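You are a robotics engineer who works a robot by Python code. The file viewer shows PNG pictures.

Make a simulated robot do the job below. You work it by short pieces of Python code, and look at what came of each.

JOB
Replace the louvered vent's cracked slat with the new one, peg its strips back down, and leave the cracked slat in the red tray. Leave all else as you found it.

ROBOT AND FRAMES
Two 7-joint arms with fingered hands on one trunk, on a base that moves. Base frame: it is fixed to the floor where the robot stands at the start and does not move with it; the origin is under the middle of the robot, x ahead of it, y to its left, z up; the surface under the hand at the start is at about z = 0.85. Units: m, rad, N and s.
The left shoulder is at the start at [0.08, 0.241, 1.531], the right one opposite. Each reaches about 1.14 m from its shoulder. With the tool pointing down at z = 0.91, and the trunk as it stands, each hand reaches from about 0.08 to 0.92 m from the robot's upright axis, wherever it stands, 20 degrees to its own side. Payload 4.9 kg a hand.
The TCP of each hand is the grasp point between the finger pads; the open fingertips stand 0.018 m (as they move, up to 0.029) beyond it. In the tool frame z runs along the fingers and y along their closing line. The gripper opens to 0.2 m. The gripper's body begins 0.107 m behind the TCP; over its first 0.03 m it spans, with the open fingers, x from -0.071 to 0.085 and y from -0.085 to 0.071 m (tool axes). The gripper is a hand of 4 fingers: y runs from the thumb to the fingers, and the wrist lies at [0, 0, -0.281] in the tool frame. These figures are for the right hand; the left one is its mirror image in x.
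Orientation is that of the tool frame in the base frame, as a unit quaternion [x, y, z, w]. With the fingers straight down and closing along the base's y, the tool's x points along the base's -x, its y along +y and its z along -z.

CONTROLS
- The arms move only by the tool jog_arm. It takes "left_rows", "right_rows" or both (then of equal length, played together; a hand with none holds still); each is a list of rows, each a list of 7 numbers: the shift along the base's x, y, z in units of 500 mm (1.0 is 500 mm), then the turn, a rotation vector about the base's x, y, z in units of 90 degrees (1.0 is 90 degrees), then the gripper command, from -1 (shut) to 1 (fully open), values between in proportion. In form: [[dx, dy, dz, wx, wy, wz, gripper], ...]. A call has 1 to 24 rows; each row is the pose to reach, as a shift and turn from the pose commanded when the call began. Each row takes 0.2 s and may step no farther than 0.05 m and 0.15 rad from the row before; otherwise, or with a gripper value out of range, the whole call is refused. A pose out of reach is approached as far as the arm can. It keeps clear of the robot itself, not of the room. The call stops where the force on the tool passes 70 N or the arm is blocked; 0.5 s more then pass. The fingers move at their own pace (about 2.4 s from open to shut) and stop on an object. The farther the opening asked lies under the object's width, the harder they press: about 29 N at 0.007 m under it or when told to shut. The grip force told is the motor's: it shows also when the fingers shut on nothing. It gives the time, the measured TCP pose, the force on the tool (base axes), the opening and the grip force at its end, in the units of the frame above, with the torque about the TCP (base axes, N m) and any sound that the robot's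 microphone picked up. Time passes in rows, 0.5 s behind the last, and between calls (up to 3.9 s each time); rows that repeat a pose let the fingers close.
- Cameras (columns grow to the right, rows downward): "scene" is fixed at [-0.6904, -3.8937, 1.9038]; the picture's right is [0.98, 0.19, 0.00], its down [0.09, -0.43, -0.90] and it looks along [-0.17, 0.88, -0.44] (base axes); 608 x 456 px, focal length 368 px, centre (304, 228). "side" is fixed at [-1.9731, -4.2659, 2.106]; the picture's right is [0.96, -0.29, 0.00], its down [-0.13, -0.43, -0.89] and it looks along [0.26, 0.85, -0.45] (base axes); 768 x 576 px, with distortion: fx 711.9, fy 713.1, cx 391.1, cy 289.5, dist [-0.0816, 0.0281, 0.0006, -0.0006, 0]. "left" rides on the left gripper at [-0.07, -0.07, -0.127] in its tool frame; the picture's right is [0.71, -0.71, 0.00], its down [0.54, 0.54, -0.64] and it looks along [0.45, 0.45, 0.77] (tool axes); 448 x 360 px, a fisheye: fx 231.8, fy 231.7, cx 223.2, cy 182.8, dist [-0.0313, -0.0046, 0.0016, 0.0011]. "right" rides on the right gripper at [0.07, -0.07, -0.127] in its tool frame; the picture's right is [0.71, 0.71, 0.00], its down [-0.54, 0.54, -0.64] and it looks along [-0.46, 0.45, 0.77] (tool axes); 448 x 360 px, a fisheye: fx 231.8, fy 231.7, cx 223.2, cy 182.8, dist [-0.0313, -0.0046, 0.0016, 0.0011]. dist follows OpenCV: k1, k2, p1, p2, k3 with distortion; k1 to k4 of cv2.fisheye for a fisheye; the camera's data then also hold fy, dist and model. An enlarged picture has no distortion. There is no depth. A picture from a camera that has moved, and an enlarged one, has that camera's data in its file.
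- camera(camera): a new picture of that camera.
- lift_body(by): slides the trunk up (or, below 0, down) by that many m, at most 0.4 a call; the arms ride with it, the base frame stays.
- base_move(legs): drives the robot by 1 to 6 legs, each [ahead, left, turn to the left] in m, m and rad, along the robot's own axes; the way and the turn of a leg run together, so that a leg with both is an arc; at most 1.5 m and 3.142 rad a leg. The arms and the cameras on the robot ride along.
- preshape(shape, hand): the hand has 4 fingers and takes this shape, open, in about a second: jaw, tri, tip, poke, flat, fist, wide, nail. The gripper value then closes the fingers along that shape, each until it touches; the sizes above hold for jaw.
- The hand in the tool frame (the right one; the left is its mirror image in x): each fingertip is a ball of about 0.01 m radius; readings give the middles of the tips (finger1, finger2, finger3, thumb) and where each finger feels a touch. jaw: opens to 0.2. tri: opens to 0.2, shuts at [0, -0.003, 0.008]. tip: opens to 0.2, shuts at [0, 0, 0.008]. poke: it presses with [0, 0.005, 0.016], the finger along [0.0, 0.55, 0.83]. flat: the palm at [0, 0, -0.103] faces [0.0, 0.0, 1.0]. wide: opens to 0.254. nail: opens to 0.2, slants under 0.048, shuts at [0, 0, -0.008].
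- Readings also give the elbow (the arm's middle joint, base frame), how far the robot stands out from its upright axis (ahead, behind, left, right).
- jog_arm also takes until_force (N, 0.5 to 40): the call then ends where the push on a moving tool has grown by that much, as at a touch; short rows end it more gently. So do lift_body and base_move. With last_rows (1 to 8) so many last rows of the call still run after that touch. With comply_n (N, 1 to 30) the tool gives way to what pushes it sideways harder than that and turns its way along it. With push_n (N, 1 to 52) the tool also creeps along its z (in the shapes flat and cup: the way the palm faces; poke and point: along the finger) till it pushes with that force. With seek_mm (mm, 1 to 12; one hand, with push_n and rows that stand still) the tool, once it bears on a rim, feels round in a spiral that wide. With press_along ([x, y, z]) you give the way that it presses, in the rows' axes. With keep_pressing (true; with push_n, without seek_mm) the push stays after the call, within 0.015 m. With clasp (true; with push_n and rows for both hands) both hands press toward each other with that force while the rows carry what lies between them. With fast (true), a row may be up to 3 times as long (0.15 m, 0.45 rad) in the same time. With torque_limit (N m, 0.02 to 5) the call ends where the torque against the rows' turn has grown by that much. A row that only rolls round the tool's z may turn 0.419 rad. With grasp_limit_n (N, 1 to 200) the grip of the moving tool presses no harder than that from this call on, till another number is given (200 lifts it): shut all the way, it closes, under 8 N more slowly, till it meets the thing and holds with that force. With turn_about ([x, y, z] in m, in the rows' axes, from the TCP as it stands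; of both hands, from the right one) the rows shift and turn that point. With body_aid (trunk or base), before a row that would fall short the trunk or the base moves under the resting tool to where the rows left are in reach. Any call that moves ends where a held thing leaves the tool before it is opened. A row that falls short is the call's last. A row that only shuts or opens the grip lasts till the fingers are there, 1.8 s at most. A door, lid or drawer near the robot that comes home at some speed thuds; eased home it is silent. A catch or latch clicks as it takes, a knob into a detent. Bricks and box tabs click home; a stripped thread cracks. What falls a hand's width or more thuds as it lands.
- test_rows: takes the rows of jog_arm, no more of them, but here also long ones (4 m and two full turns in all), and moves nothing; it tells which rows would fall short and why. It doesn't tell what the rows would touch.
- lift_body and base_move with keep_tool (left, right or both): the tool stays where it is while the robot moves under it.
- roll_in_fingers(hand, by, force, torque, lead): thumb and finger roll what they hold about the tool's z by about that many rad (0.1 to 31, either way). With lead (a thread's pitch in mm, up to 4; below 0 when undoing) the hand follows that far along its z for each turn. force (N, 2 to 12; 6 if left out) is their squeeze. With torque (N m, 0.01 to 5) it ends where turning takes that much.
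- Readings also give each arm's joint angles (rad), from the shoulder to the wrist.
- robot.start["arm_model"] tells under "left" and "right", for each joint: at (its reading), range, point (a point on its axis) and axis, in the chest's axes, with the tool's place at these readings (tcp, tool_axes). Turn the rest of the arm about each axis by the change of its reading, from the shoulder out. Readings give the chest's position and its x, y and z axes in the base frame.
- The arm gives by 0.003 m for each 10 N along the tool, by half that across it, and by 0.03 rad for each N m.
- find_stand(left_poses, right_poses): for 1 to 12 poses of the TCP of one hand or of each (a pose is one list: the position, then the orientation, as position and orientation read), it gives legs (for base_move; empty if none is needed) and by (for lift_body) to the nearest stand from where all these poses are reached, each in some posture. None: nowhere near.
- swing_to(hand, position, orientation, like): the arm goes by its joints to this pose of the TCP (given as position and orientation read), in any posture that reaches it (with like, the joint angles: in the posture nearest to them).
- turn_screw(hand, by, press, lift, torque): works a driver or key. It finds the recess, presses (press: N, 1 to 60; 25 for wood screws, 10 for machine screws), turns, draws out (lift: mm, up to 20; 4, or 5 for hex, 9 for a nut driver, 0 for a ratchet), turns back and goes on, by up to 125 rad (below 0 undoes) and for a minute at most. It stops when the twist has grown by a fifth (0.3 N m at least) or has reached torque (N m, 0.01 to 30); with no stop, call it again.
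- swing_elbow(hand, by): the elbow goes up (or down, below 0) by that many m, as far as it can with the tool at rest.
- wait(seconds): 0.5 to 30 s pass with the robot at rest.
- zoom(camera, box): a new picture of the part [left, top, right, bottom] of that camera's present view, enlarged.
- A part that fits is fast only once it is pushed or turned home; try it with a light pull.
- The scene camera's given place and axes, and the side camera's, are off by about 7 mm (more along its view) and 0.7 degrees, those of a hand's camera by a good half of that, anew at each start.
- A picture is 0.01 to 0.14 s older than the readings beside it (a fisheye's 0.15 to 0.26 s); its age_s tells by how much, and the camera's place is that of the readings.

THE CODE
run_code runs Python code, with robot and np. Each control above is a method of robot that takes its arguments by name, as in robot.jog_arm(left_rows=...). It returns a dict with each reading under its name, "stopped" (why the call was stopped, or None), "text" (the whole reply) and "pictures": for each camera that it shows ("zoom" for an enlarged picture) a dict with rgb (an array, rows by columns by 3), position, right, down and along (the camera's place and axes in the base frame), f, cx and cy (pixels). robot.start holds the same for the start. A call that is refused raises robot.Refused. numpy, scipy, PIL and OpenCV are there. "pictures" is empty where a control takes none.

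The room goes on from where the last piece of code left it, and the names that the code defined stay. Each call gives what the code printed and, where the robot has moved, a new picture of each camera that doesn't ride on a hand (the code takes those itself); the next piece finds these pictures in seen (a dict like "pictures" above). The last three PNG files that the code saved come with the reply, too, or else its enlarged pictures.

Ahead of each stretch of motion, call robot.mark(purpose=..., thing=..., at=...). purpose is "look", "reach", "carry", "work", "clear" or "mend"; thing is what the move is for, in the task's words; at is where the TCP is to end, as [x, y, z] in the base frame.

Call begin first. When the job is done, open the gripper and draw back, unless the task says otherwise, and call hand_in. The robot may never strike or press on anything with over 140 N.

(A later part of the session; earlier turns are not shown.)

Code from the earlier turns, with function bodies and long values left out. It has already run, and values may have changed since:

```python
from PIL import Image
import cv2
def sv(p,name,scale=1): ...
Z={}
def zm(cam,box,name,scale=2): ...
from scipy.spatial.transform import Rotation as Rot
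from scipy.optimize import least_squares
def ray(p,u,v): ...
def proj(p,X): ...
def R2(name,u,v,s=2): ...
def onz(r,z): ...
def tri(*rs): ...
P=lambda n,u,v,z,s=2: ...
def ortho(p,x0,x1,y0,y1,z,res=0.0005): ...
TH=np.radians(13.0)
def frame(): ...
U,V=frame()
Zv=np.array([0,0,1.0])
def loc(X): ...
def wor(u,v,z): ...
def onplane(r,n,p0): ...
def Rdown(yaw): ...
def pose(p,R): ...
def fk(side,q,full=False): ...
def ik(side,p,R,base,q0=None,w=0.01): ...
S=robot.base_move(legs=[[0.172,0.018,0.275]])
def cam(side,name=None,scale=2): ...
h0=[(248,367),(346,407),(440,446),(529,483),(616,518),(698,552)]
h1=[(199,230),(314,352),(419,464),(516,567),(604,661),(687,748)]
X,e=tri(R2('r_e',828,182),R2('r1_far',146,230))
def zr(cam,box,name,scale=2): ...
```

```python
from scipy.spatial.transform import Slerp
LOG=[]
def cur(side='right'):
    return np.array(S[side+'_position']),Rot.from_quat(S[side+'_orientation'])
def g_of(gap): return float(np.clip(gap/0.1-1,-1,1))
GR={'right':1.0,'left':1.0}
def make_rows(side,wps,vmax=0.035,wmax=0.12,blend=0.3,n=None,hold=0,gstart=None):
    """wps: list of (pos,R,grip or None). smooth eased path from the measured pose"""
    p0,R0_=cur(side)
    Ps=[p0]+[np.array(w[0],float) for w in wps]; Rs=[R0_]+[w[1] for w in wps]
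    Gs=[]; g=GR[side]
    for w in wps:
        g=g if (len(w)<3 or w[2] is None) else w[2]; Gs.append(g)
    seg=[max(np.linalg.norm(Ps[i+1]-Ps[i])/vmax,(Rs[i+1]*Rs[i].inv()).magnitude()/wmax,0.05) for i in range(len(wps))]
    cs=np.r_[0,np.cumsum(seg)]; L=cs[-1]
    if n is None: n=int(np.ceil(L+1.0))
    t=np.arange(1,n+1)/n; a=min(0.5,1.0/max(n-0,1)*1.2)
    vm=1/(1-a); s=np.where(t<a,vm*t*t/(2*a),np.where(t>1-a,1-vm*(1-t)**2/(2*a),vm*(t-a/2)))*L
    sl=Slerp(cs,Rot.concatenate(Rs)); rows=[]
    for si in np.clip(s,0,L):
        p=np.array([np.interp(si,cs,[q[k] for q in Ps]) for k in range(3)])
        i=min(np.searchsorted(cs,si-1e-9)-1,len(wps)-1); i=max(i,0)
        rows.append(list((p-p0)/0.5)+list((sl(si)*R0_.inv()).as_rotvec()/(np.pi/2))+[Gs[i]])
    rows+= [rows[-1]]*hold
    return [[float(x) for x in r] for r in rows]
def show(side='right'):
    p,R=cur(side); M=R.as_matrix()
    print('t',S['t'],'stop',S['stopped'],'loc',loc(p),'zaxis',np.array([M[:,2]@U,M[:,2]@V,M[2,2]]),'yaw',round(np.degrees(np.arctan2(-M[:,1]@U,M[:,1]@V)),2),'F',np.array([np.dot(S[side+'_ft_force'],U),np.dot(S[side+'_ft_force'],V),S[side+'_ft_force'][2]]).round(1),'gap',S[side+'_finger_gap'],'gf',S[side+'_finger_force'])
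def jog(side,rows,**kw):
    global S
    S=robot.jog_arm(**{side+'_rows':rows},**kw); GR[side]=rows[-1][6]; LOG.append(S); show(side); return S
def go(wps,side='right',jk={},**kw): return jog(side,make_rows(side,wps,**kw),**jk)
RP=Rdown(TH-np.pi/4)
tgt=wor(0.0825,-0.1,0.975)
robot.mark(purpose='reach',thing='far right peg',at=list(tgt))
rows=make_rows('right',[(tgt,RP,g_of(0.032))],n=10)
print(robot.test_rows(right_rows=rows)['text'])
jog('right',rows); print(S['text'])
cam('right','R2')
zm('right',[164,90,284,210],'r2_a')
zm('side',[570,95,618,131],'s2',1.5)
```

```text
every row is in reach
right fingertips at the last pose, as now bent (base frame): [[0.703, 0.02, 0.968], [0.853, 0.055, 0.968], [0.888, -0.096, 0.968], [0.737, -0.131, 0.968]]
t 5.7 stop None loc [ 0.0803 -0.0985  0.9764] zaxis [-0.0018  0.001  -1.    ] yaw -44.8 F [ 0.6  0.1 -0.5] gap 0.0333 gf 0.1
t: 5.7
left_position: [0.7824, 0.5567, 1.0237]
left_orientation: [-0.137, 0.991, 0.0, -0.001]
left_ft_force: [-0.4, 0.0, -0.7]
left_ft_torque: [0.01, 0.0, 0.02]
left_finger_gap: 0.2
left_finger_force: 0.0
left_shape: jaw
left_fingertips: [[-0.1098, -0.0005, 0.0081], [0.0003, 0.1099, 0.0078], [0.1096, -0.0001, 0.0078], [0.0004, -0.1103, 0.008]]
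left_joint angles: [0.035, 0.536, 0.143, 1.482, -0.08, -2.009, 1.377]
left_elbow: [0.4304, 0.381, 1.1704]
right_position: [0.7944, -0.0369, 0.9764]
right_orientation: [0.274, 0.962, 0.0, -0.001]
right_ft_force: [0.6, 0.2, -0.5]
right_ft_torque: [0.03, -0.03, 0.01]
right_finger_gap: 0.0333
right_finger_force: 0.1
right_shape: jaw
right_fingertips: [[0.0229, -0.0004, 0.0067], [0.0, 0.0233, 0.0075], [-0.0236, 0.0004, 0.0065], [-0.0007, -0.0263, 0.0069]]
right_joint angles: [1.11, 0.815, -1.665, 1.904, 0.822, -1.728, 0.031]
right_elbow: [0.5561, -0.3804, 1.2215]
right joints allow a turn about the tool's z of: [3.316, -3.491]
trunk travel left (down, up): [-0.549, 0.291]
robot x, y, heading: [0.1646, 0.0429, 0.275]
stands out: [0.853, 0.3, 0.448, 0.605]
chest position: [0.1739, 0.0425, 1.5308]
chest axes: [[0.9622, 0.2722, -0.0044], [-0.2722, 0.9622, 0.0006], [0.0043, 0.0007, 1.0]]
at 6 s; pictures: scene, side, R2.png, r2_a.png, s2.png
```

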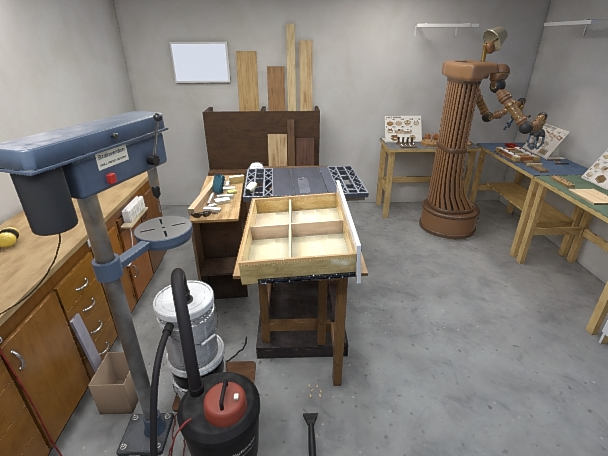

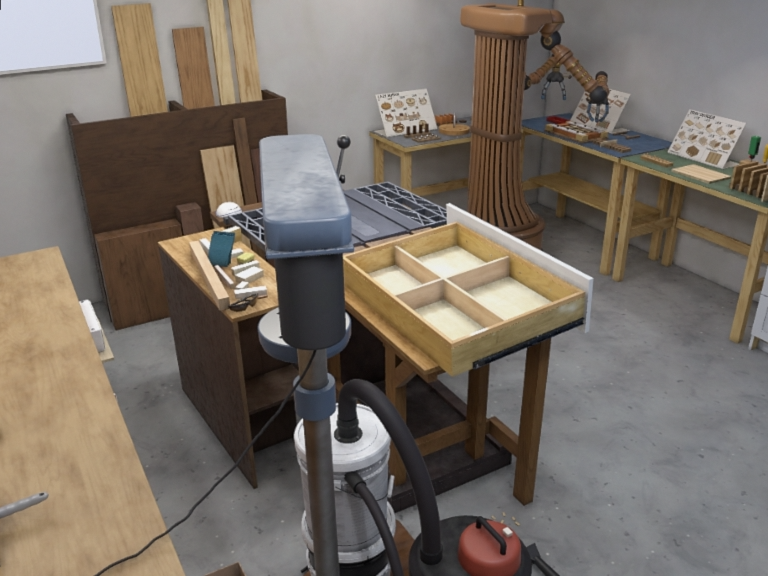

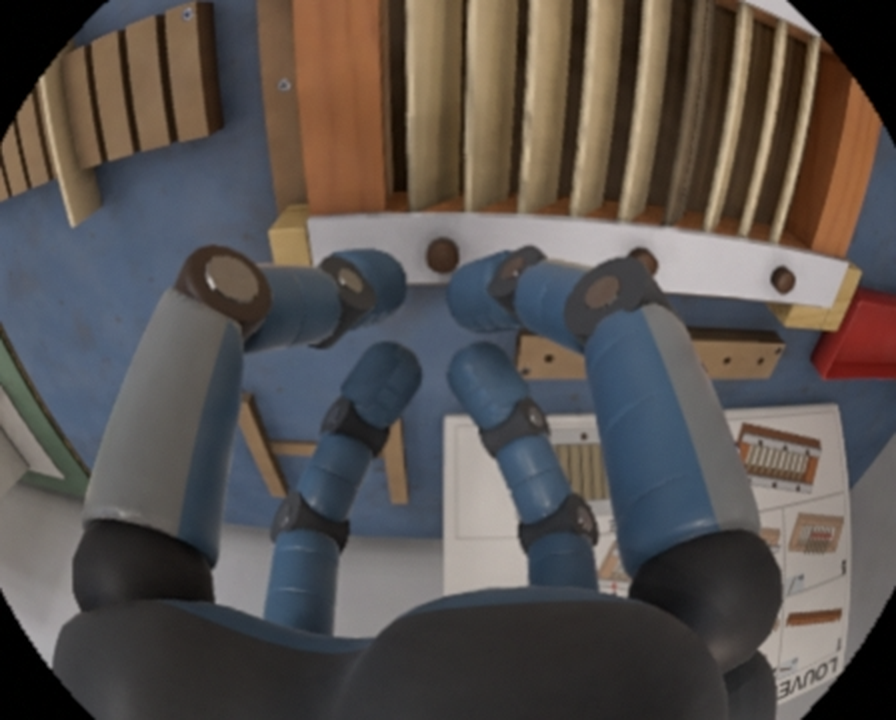

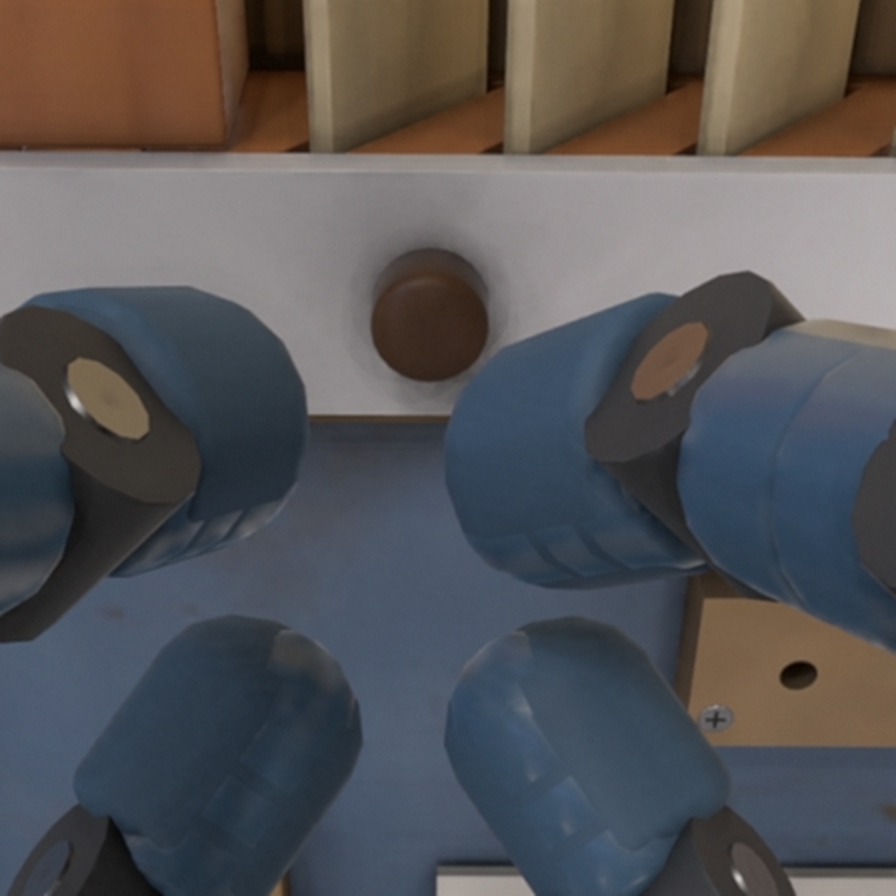

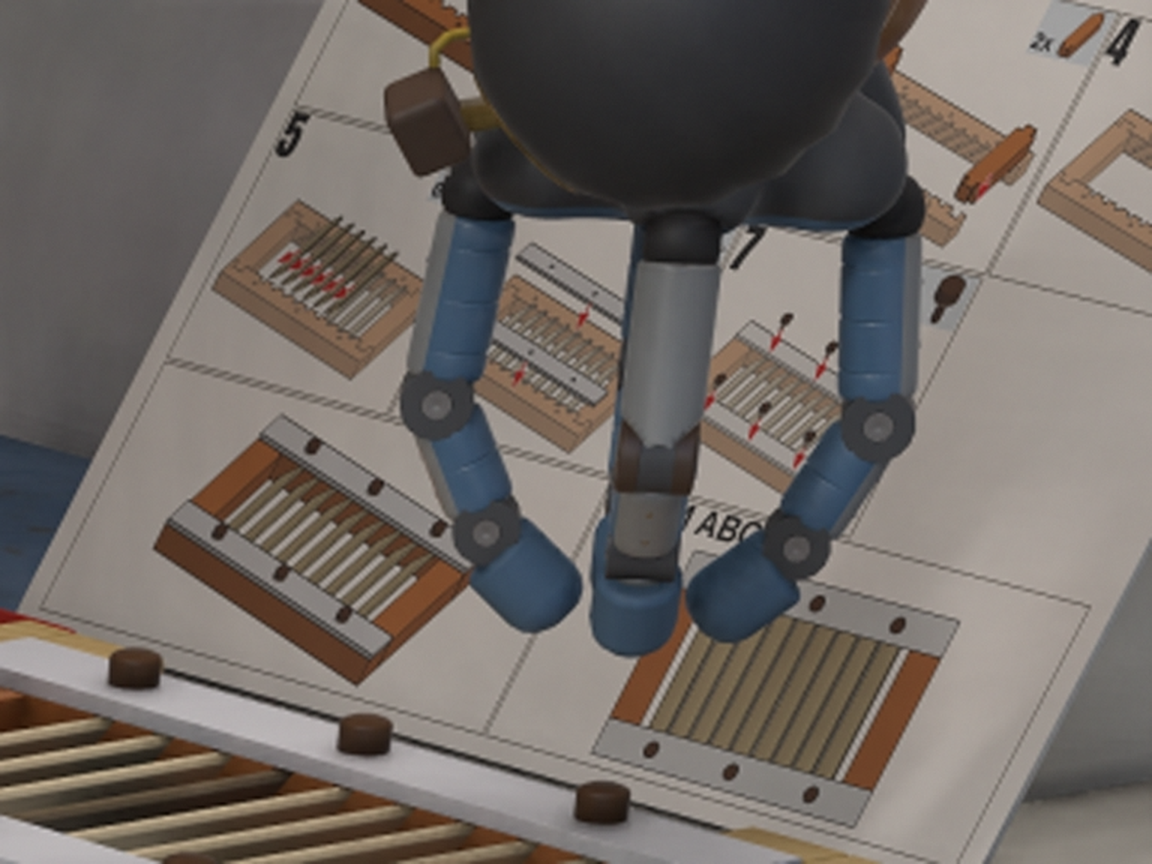

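```python
p,R=cur(); M=R.as_matrix()
tips=np.array(S['right_fingertips'])@M.T+p
im=cv2.resize(Z['r2_a']['rgb'],None,fx=2,fy=2,interpolation=cv2.INTER_CUBIC).copy()
for t in tips:
    uv=proj(Z['r2_a'],t)[0]*2+0.5; d=np.linalg.norm(t-Z['r2_a']['position']); print(uv)
    cv2.circle(im,(int(uv[0]),int(uv[1])),int(0.01*Z['r2_a']['f']*2/d),(255,255,0),1)
Image.fromarray(im).save('ov.png')
print('peg',loc(P('r2_a',429,327,0.9112)),'hole',loc(P('r2_a',798,675,0.872)))
print(tri(R2('r2_a',429,327),R2('r1_far',405,436)),tri(R2('r2_a',429,327),R2('r_c',217,192)))
c=Z['r2_a']; print(M.T@(c['position']-p),M.T@c['right'],M.T@c['along'],c['f'])
zm('right',[345,115,435,205],'r2_b')
zm('right',[80,0,180,100],'r2_c')
```

```text
[612.3204 454.9395]
[596.1891 705.4792]
[302.3533 714.7675]
[255.0047 439.5086]
peg [ 0.0796 -0.1009  0.9112] hole [ 0.1709 -0.0313  0.872 ]
(array([ 0.7961, -0.0381,  0.9075]), [0.0009, 0.0009]) (array([ 0.7947, -0.0399,  0.9127]), [0.0011, 0.0011])
[ 0.0686 -0.0702 -0.1278] [ 0.7077  0.7066 -0.0018] [-0.4536  0.4563  0.7656] 791.7
at 6 s; pictures: ov.png, r2_b.png, r2_c.png
```

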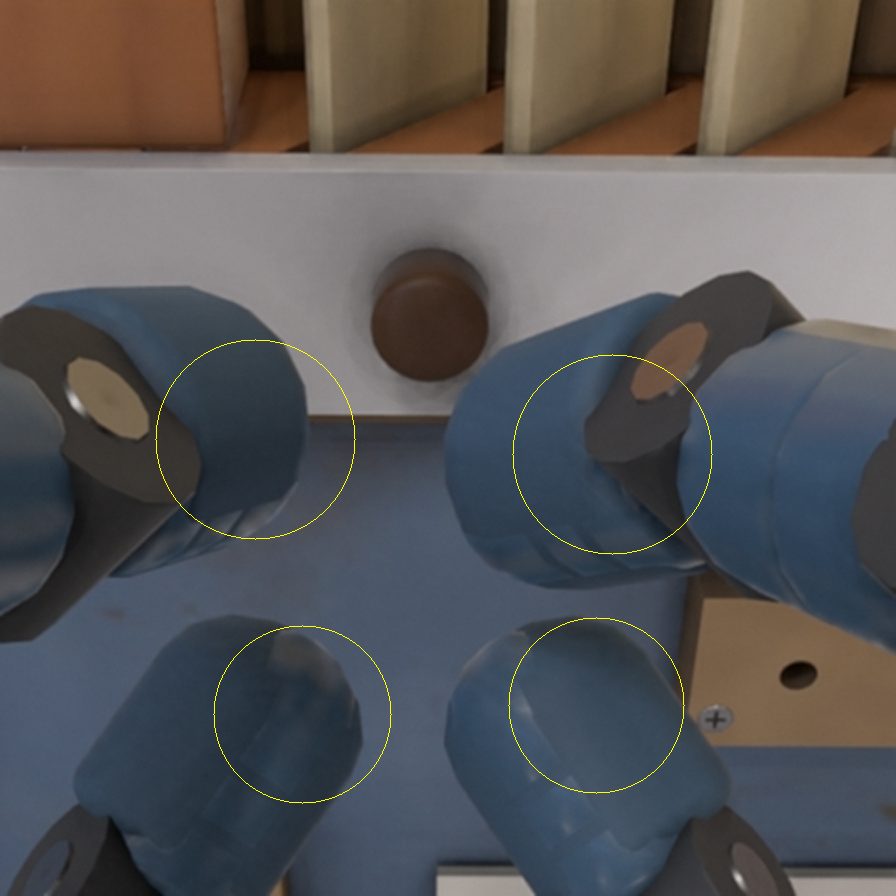

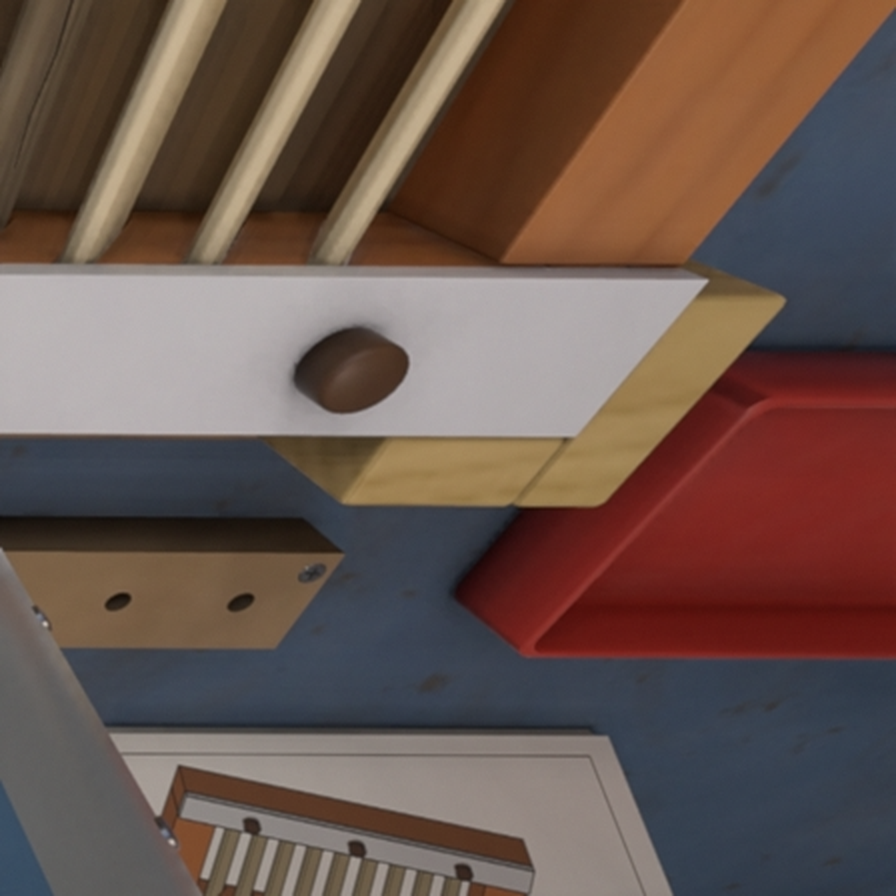

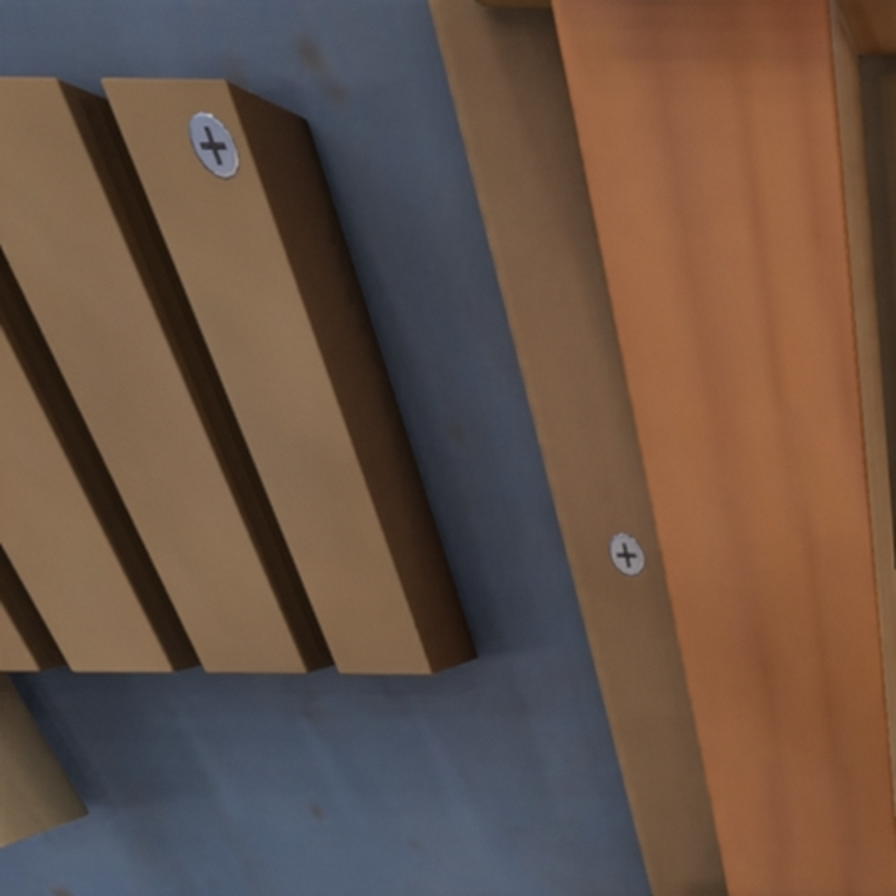

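```python
a=robot.camera(camera='right'); print(a.keys()); print(a['text'])
print(a['pictures']['right']['position'],Z['R2']['position'],Z['r2_a']['position'])
for n,s in (('r_a',robot.start),('R1',None)):
    pass
print([k for k in dir(robot) if not k.startswith('_')])
t=robot.test_rows(right_rows=[[0,0,0,0,0,0,GR['right']]]); print(t)
```

```text
dict_keys(['stopped', 'text', 'taken', 'pictures'])
taken
[ 0.6993 -0.0605  1.1044] [ 0.6993 -0.0605  1.1044] [ 0.6993 -0.0605  1.1044]
['Refused', 'start']
{'stopped': None, 'text': 'every row is in reach\nright fingertips at the last pose, as now bent (base frame): [[0.776, -0.025, 0.969], [0.808, -0.018, 0.969], [0.815, -0.05, 0.969], [0.782, -0.06, 0.969]]', 'every row is in reach': '', 'right fingertips at the last pose, as now bent (base frame)': [[0.776, -0.025, 0.969], [0.808, -0.018, 0.969], [0.815, -0.05, 0.969], [0.782, -0.06, 0.969]], 'pictures': {}}
at 6 s; pictures: scene, side
```

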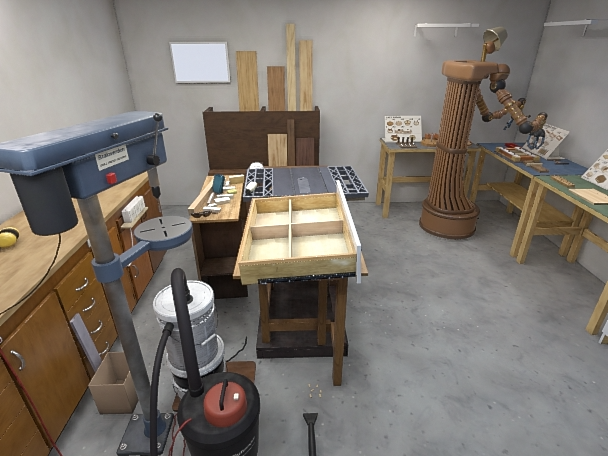

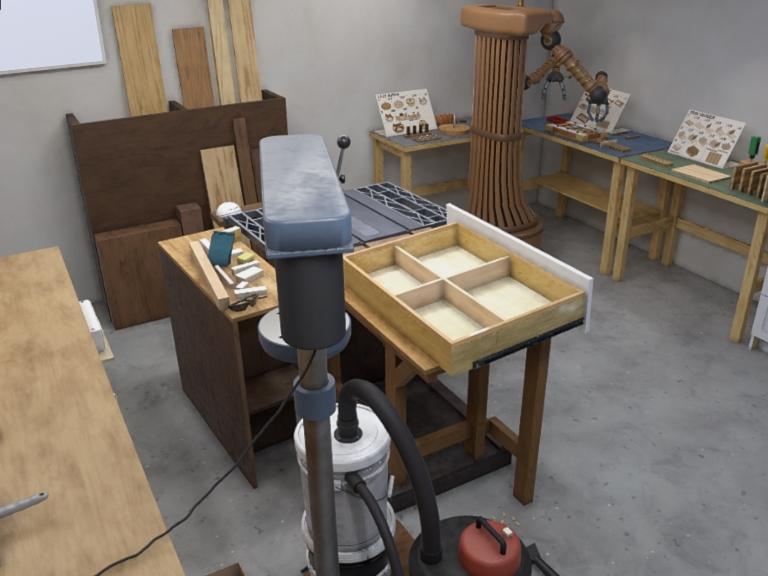

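```python
def blob(name,u,v,rad,dark=True,s=2):
    im=cv2.resize(Z[name]['rgb'],None,fx=s,fy=s,interpolation=cv2.INTER_CUBIC).astype(float).mean(2)
    y,x=np.mgrid[:im.shape[0],:im.shape[1]]; r=np.hypot(x-u,y-v)
    bg=np.median(im[(r>rad*1.25)&(r<rad*1.6)]); m=(im<bg*0.72)&(r<rad*1.25)
    return x[m].mean(),y[m].mean()
OBS=[] # view, picture name, landmark, u, v
def ob(view,name,lm,u,v): OBS.append((view,name,lm,u,v))
for i,(a,b) in enumerate(zip(h0,h1)):
    ob(0,'r_c',f'h{i}',*blob('r_c',*a,13)); ob(1,'r1_block',f'h{i}',*blob('r1_block',*b,18))
ob(2,'r2_a','h0',*blob('r2_a',798,675,19)); ob(2,'r2_b','h4',*blob('r2_b',118,601,14)); ob(2,'r2_b','h5',*blob('r2_b',240,602,14))
ob(0,'r_c','s0',188,371); ob(1,'r1_block','s0',112,214); ob(2,'r2_a','s0',716,718)
ob(1,'r1_block','s1',755,760); ob(2,'r2_b','s1',312,572)
ob(0,'r_d','rs',823,634); ob(2,'r2_c','rs',213,146)
ob(0,'r_d','js',862,776); ob(2,'r2_c','js',626,554)
ob(0,'r_d','rc',755,774); ob(2,'r2_c','rc',432,673)
ob(0,'r_c','pFR',217,192); ob(1,'r1_far','pFR',405,436); ob(2,'r2_a','pFR',429,327)
ob(0,'r_c','pFM',537,334); ob(1,'r1_block','pFM',692,97)
ob(1,'r1_farL','pFL',321,683); ob(2,'r2_b','pFL',368,377)
ob(1,'r1_farL','cFLi',593,854); ob(2,'r2_b','cFLi',707,281)
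ob(0,'r_c','cFRi',22,12); ob(1,'r1_far','cFRi',261,73)
ob(0,'r_e','cFRo',828,182); ob(1,'r1_far','cFRo',146,230)
ob(1,'r1_block','bcL',673,829); ob(2,'r2_b','bcL',276,648); ob(0,'r_c','bcL',708,594)
ob(1,'r1_block','bcR',199,99); ob(2,'r2_a','bcR',703,598); ob(0,'r_c','bcR',226,310)
def camM(p): 
    M=np.array([p['right'],p['down'],p['along']]).T; u_,_,vt=np.linalg.svd(M); return u_@vt
def nxy(name,u,v,s=2):
    p=Z[name]; return np.array([((u+0.5)/s-0.5-p['cx'])/p['f'],((v+0.5)/s-0.5-p['cy'])/p['f']])
def BA(extra=None,verbose=True,sp=0.0007,sr=0.0012):
    lms=sorted({o[2] for o in OBS}); views=sorted({o[0] for o in OBS})
    X0=[]
    for l in lms:
        rs=[R2(o[1],o[3],o[4]) for o in OBS if o[2]==l]; X0.append(tri(*rs)[0] if len(rs)>1 else onz(rs[0],0.9))
    pre=[(views.index(o[0]),lms.index(o[2]),camM(Z[o[1]]),np.array(Z[o[1]]['position']),nxy(o[1],o[3],o[4]),Z[o[1]]['f']*2) for o in OBS]
    nv=len(views)
    def f(x):
        mt,mr=x[:3],x[3:6]; dv=x[6:6+6*nv].reshape(-1,6); X=x[6+6*nv:].reshape(-1,3); r=[]
        Rv=[Rot.from_rotvec(mr+d[3:]).as_matrix() for d in dv]
        for vi,li,M,pc,xy,ff in pre:
            c=Rv[vi].T@(M.T@(X[li]-pc)-mt-dv[vi,:3]); r+=list((c[:2]/c[2]-xy)*ff/1.3)
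        r+=list(mt/0.004)+list(mr/0.006)+list((dv[:,:3]/sp).ravel())+list((dv[:,3:]/sr).ravel())
        if extra: r+=list(extra(mt,mr,dict(zip(lms,X)),dict(zip(views,dv))))
        return np.array(r)
    s=least_squares(f,np.r_[np.zeros(6+6*nv),np.ravel(X0)],x_scale=0.001)
    x=s.x; cov=np.linalg.inv(s.jac.T@s.jac)
    LM=dict(zip(lms,x[6+6*nv:].reshape(-1,3))); DV=dict(zip(views,x[6:6+6*nv].reshape(-1,6)))
    if verbose:
        print('mount',x[:6],'sd',np.sqrt(np.diag(cov))[:6],'rms px',np.sqrt(np.mean(s.fun[:2*len(OBS)]**2))*1.3)
        print({k:v for k,v in DV.items()})
        for l in lms: print(l,loc(LM[l]))
    return x[:6],LM,DV
MT,LM,DV=BA()
```

```text
mount [ 0.0033  0.      0.      0.0009  0.0035 -0.0017] sd [0.0015 0.0028 0.0032 0.0029 0.0035 0.0037] rms px 0.656494164146457
{0: array([0.0002, 0.0001, 0.0003, 0.0001, 0.    , 0.0003]), 1: array([-0.    ,  0.0003, -0.0009, -0.0001,  0.0004, -0.0001]), 2: array([-0.    , -0.0005,  0.0006,  0.    , -0.0003, -0.0002])}
bcL [0.1875 0.1721 0.8721]
bcR [ 0.1522 -0.0468  0.8717]
cFLi [0.0607 0.1649 0.9057]
cFRi [ 0.0607 -0.162   0.9028]
cFRo [ 0.0963 -0.1617  0.9036]
h0 [ 0.1701 -0.0272  0.8717]
h1 [0.1701 0.0085 0.872 ]
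h2 [0.17   0.0444 0.8722]
h3 [0.17   0.0802 0.8722]
h4 [0.17   0.1161 0.8723]
h5 [0.1699 0.1518 0.8725]
js [-0.0038 -0.1787  0.8647]
pFL [0.0782 0.1021 0.9131]
pFM [0.0784 0.0027 0.9119]
pFR [ 0.0785 -0.0971  0.9122]
rc [ 0.0162 -0.2219  0.8736]
rs [-0.0564 -0.2271  0.8748]
s0 [ 0.1811 -0.0416  0.8716]
s1 [0.1592 0.1667 0.8721]
at 6 s; pictures: none, as the robot has not moved
```

```python
# nominal camera in the tool frame
a45=np.sqrt(0.5); tl=np.arccos(0.766)
CAMt=np.array([0.07,-0.07,-0.127])
CAMR=np.array([[a45,a45,0],[-a45*np.cos(tl),a45*np.cos(tl),-np.sin(tl)],[-a45*np.sin(tl),a45*np.sin(tl),np.cos(tl)]]).T
tipsT=np.array(S['right_fingertips']); pz=Z['r2_a']
def tool2cam(X,mt,mr): return Rot.from_rotvec(mr).as_matrix().T@(CAMR.T@(X-CAMt)-mt)
def extra(mt,mr,X,dv):
    px=[(lambda c:(c[0]/c[2]*pz['f']+pz['cx'])*2+0.5)(tool2cam(t,mt,mr)) for t in tipsT]
    return [((px[0]+px[3])/2-376.5)/5,((px[1]+px[2])/2-404)/5]
MT,LM,DV=BA(extra)
def corr(p):
    """picture with the fitted mounting"""
    q=dict(p); M=camM(p); q['position']=np.array(p['position'])+M@MT[:3]; M=M@Rot.from_rotvec(MT[3:]).as_matrix()
    q['right'],q['down'],q['along']=M.T; return q
def tcp_from_cam(p):
    M=camM(p); Rt=M@CAMR.T; return np.array(p['position'])-Rt@CAMt,Rot.from_matrix(Rt)
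print(loc(tcp_from_cam(Z['R2'])[0]),loc(S['right_position']))
print(loc(onz(ray(corr(pz),214.25,163.25),0.9115)))
```

```text
mount [ 0.004  -0.0001  0.0003  0.0007  0.0031 -0.0016] sd [0.0007 0.0028 0.0032 0.0028 0.0035 0.0037] rms px 0.6584197487198135
{0: array([0.0002, 0.0001, 0.0004, 0.0002, 0.    , 0.0003]), 1: array([-0.0001,  0.0005, -0.0008, -0.0002,  0.0003, -0.0002]), 2: array([-0.0001, -0.0006,  0.0004,  0.0001, -0.0003, -0.0002])}
bcL [0.1875 0.1727 0.8717]
bcR [ 0.1521 -0.0463  0.8714]
cFLi [0.0606 0.1654 0.9054]
cFRi [ 0.0605 -0.1614  0.9025]
cFRo [ 0.0962 -0.1612  0.9033]
h0 [ 0.17   -0.0267  0.8714]
h1 [0.17   0.009  0.8717]
h2 [0.1699 0.0449 0.8718]
h3 [0.1699 0.0807 0.8719]
h4 [0.17   0.1166 0.8719]
h5 [0.1699 0.1523 0.8721]
js [-0.004  -0.1781  0.8644]
pFL [0.0781 0.1026 0.9128]
pFM [0.0783 0.0033 0.9116]
pFR [ 0.0783 -0.0966  0.9119]
rc [ 0.016  -0.2214  0.8733]
rs [-0.0566 -0.2265  0.8744]
s0 [ 0.181  -0.0411  0.8713]
s1 [0.1591 0.1673 0.8717]
[ 0.0812 -0.0993  0.9773] [ 0.0803 -0.0985  0.9764]
[ 0.0792 -0.0963  0.9115]
at 6 s; pictures: none, as the robot has not moved
```

```python
EST={}
def cur(side='right'):
    if side in EST: return EST[side]
    return np.array(S[side+'_position']),Rot.from_quat(S[side+'_orientation'])
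def jog(side,rows,quiet=False,**kw):
    global S
    p0,R0_=cur(side)
    S=robot.jog_arm(**{side+'_rows':rows},**kw); GR[side]=rows[-1][6]; LOG.append(S)
    pm,Rm=np.array(S[side+'_position']),Rot.from_quat(S[side+'_orientation'])
    pd=p0+np.array(rows[-1][:3])*0.5; Rd=Rot.from_rotvec(np.array(rows[-1][3:6])*np.pi/2)*R0_
    free=S['stopped'] is None and not any(k in kw for k in ('push_n','comply_n','turn_about'))
    if side=='right':
        pc,Rc=tcp_from_cam(robot.camera(camera='right')['pictures']['right'])
        pm2=(pm+pc)/2
    else: pm2=pm
    EST[side]=(pd,Rd) if free else (pm2,Rm)
    global PM; PM=pm2
    if not quiet:
        M=Rm.as_matrix(); F=np.array(S[side+'_ft_force'])
        print('t',S['t'],'| stop',S['stopped'],'| cmd',loc(pd),'read',loc(pm),'avg',loc(pm2),'zax',np.array([M[:,2]@U,M[:,2]@V]).round(3),'yaw',round(np.degrees(np.arctan2(-M[:,1]@U,M[:,1]@V)),2),'F',np.array([F@U,F@V,F[2]]).round(1),'gap',S[side+'_finger_gap'],'gf',S[side+'_finger_force'])
    return S
def tipsinfo(side='right'):
    print('  tips',S[side+'_fingertips'],{k:v for k,v in S.items() if 'touch' in k or 'sound' in k or 'mean' in k})
EST['right']=(wor(0.0812,-0.0993,0.9765),RP)
robot.mark(purpose='reach',thing='far right peg',at=list(wor(0.079,-0.0963,0.921)))
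go([(wor(0.079,-0.0963,0.95),RP,g_of(0.025)),(wor(0.079,-0.0963,0.928),RP,g_of(0.025))],n=5); tipsinfo()
zm('right',[164,100,284,220],'r3_a')
zm('side',[580,115,612,139],'s3',1.5)
```

```text
t 7.2 | stop None | cmd [ 0.079  -0.0963  0.928 ] read [ 0.0785 -0.0956  0.9273] avg [ 0.0784 -0.0958  0.9275] zax [-0.002  0.001] yaw -44.8 F [ 0.1 -0.   0.1] gap 0.0242 gf 0.1
  tips [[0.022, -0.0002, 0.0081], [0.0, 0.0221, 0.0073], [-0.0222, -0.0003, 0.0078], [0.0002, -0.0219, 0.0087]] {}
at 7 s; pictures: scene, side, r3_a.png, s3.png
```

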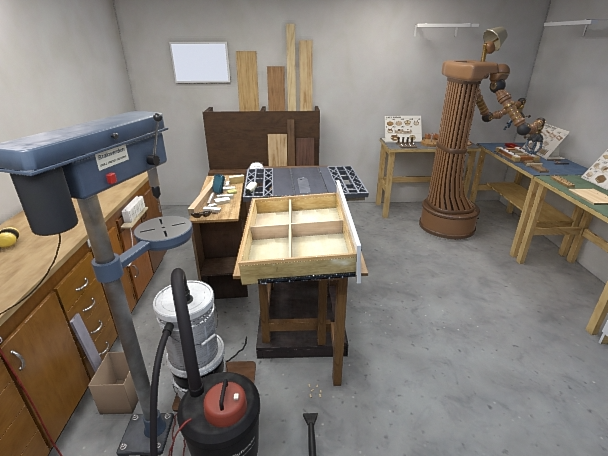

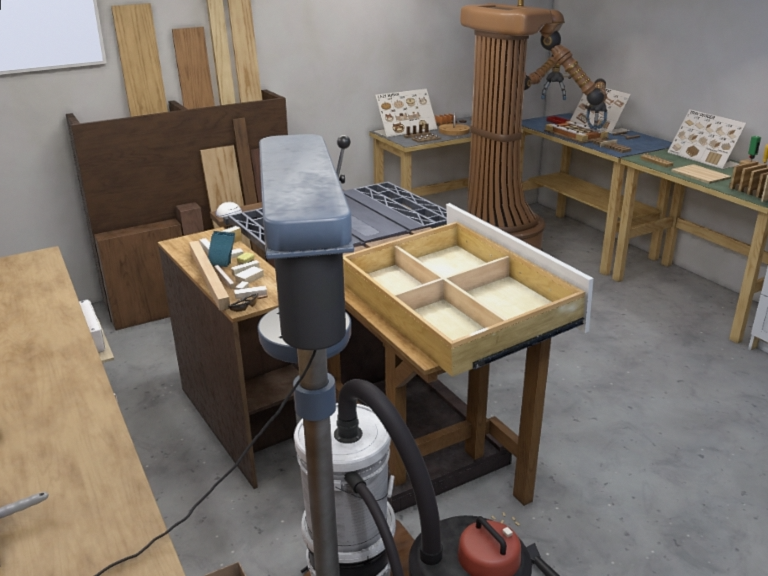

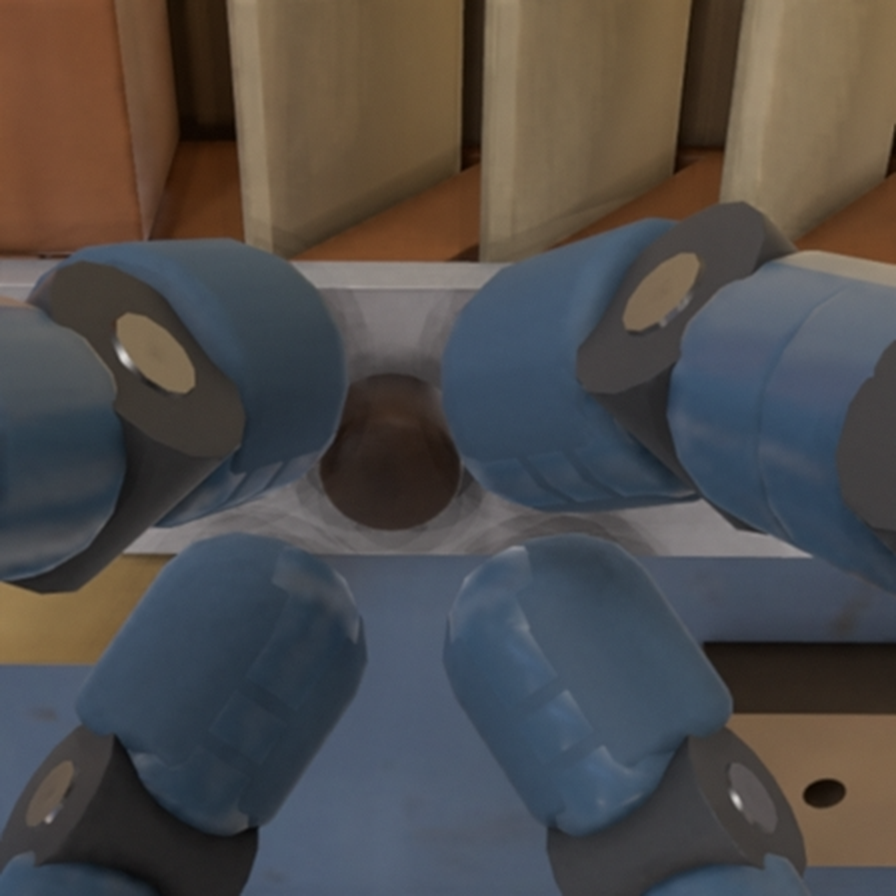

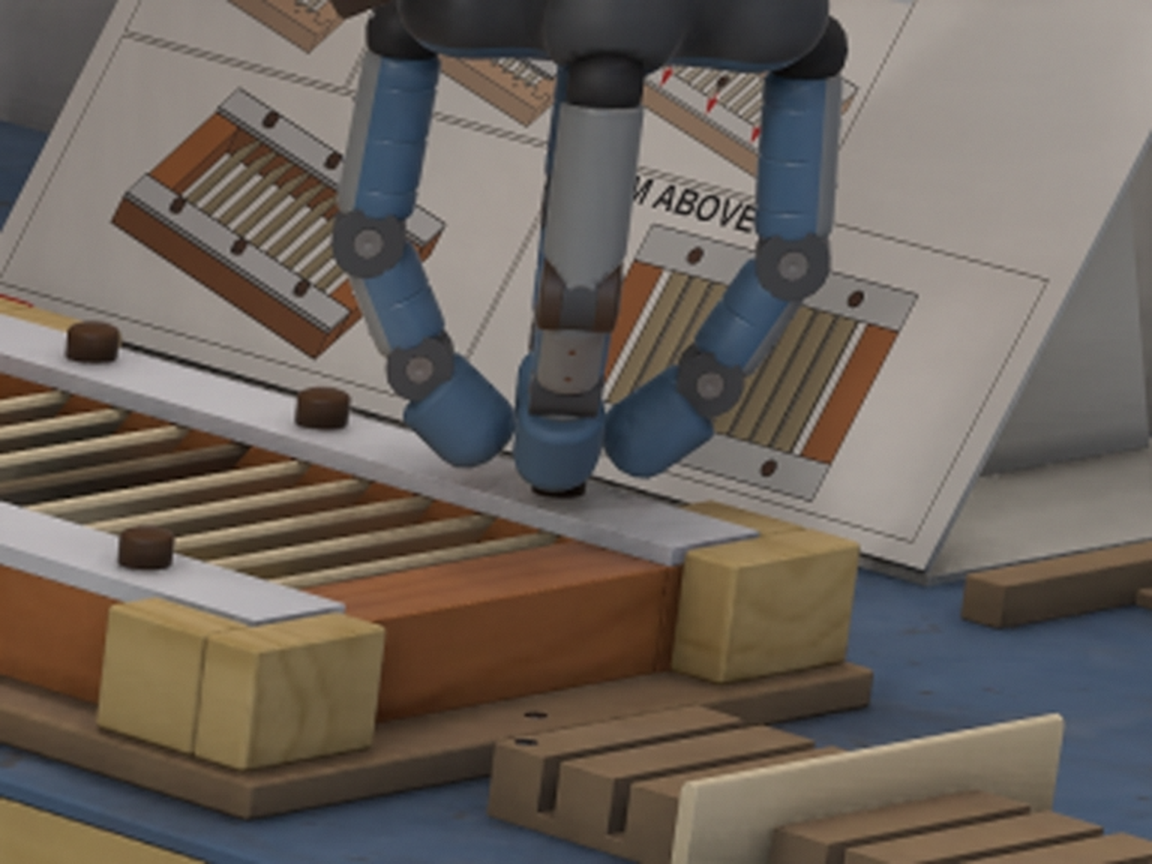

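```python
def line_rows(side,d,n,g,rot=None,hold=0):
    d=np.array(d,float); w=np.zeros(3) if rot is None else np.array(rot)
    rows=[list(d*(i+1)/n/0.5)+list(w*(i+1)/n/(np.pi/2))+[g] for i in range(n)]
    return [[float(x) for x in r] for r in rows+[rows[-1]]*hold]
def dl(u,v,z): return u*U+v*V+z*Zv
rows=[list(dl(0,-0.0007,-0.003)/0.5)+[0,0,0,GR['right']]]+[list(dl(0,-0.0007,-0.003-0.0015*i)/0.5)+[0,0,0,GR['right']] for i in range(1,7)]
jog('right',[[float(x) for x in r] for r in rows],until_force=2.5); tipsinfo(); print(S['text'])
```

```text
t 9.0 | stop stopped in row 7 (right hand): the force on the tool changed by as much as was asked; the commanded pose now lies on the row's line, as far along as the tool got | cmd [ 0.079 -0.097  0.916] read [ 0.0793 -0.0979  0.9199] avg [ 0.0792 -0.0977  0.9201] zax [-0.002  0.001] yaw -44.8 F [-0.4 -0.6  0.2] gap 0.0244 gf 0.1
  tips [[0.022, -0.0002, 0.0081], [0.0, 0.0221, 0.0073], [-0.0222, -0.0003, 0.0078], [0.0002, -0.0219, 0.0087]] {}
t: 9.0
left_position: [0.7825, 0.5568, 1.0237]
left_orientation: [-0.137, 0.991, -0.001, -0.001]
left_ft_force: [0.3, 0.2, -0.4]
left_ft_torque: [-0.04, 0.03, -0.01]
left_finger_gap: 0.2
left_finger_force: 0.0
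left_shape: jaw
left_fingertips: [[-0.1098, -0.0005, 0.0081], [0.0003, 0.1099, 0.0078], [0.1096, -0.0001, 0.0078], [0.0004, -0.1103, 0.008]]
left_joint angles: [0.035, 0.536, 0.143, 1.482, -0.08, -2.009, 1.377]
left_elbow: [0.4304, 0.381, 1.1704]
right_position: [0.7933, -0.0365, 0.9199]
right_orientation: [0.274, 0.962, 0.0, -0.001]
right_ft_force: [-0.2, -0.7, 0.2]
right_ft_torque: [0.0, 0.02, 0.01]
right_finger_gap: 0.0244
right_finger_force: 0.1
right_shape: jaw
right_fingertips: [[0.022, -0.0002, 0.0081], [0.0, 0.0221, 0.0073], [-0.0222, -0.0003, 0.0078], [0.0002, -0.0219, 0.0087]]
right_joint angles: [1.126, 0.768, -1.73, 1.815, 0.756, -1.637, -0.01]
right_elbow: [0.5397, -0.3716, 1.206]
right joints allow a turn about the tool's z of: [3.665, -3.491]
trunk travel left (down, up): [-0.549, 0.291]
robot x, y, heading: [0.1646, 0.0429, 0.275]
stands out: [0.853, 0.3, 0.448, 0.593]
chest position: [0.1738, 0.0425, 1.5308]
chest axes: [[0.9622, 0.2722, -0.0044], [-0.2722, 0.9622, 0.0005], [0.0043, 0.0007, 1.0]]
stopped in row 7 (right hand): the force on the tool changed by as much as was asked; the commanded pose now lies on the row's line, as far along as the tool got
at 9 s; pictures: scene, side
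```

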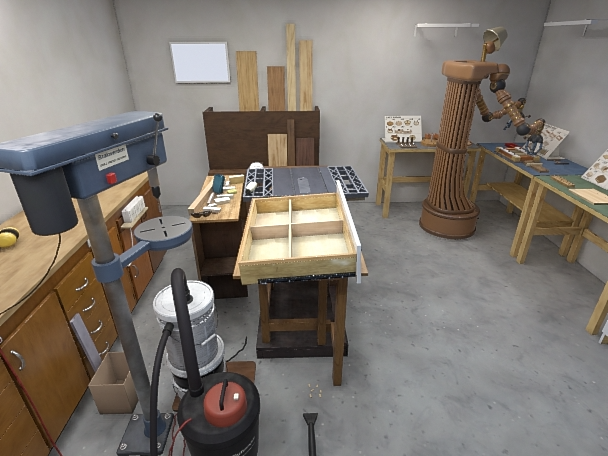

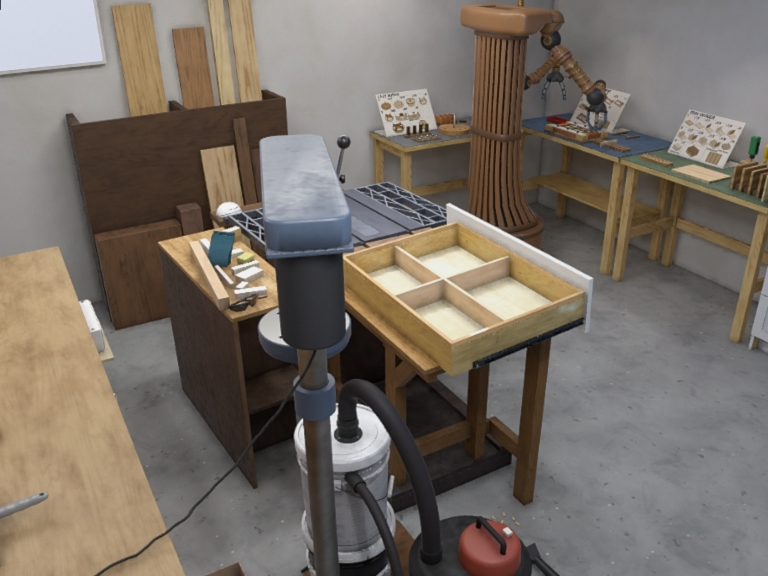

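```python
EST['right']=(wor(0.079,-0.0973,0.920),RP)
jog('right',[[0,0,0,0,0,0,-1.0]],grasp_limit_n=20); tipsinfo(); print([l for l in S['text'].split('\n') if l.startswith('right')])
zm('right',[184,125,264,205],'r4_a')
zm('side',[580,115,612,139],'s4',1.5)
```

```text
t 10.5 | stop None | cmd [ 0.079  -0.0973  0.92  ] read [ 0.0785 -0.0964  0.9222] avg [ 0.0787 -0.097   0.923 ] zax [0.001 0.002] yaw -44.94 F [1.2 0.6 8.7] gap 0.0089 gf 4.7
  tips [[0.0101, -0.0001, 0.0063], [-0.0003, 0.0111, 0.0065], [-0.0113, 0.0005, 0.0051], [0.0004, -0.0117, 0.0069]] {'left_mean force': [0.16, -0.14, -0.05], 'right_mean force': [0.82, -0.04, 4.09], 'right_touch': [None, [0.0011, 0.006, 0.0089], [-0.0065, -0.0011, 0.0088], None]}
['right_position: [0.7922, -0.0353, 0.9222]', 'right_orientation: [0.275, 0.961, 0.001, 0.0]', 'right_ft_force: [1.0, 0.8, 8.7]', 'right_mean force: [0.82, -0.04, 4.09]', 'right_ft_torque: [-0.01, -0.04, 0.0]', 'right_finger_gap: 0.0089', 'right_finger_force: 4.7', 'right_shape: jaw', 'right_fingertips: [[0.0101, -0.0001, 0.0063], [-0.0003, 0.0111, 0.0065], [-0.0113, 0.0005, 0.0051], [0.0004, -0.0117, 0.0069]]', 'right_touch: [-, [0.0011, 0.006, 0.0089], [-0.0065, -0.0011, 0.0088], -]', 'right_joint angles: [1.124, 0.77, -1.726, 1.82, 0.756, -1.639, -0.007]', 'right_elbow: [0.5427, -0.3685, 1.2045]', "right joints allow a turn about the tool's z of: [3.665, -3.491]"]
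at 10 s; pictures: scene, side, r4_a.png, s4.png
```

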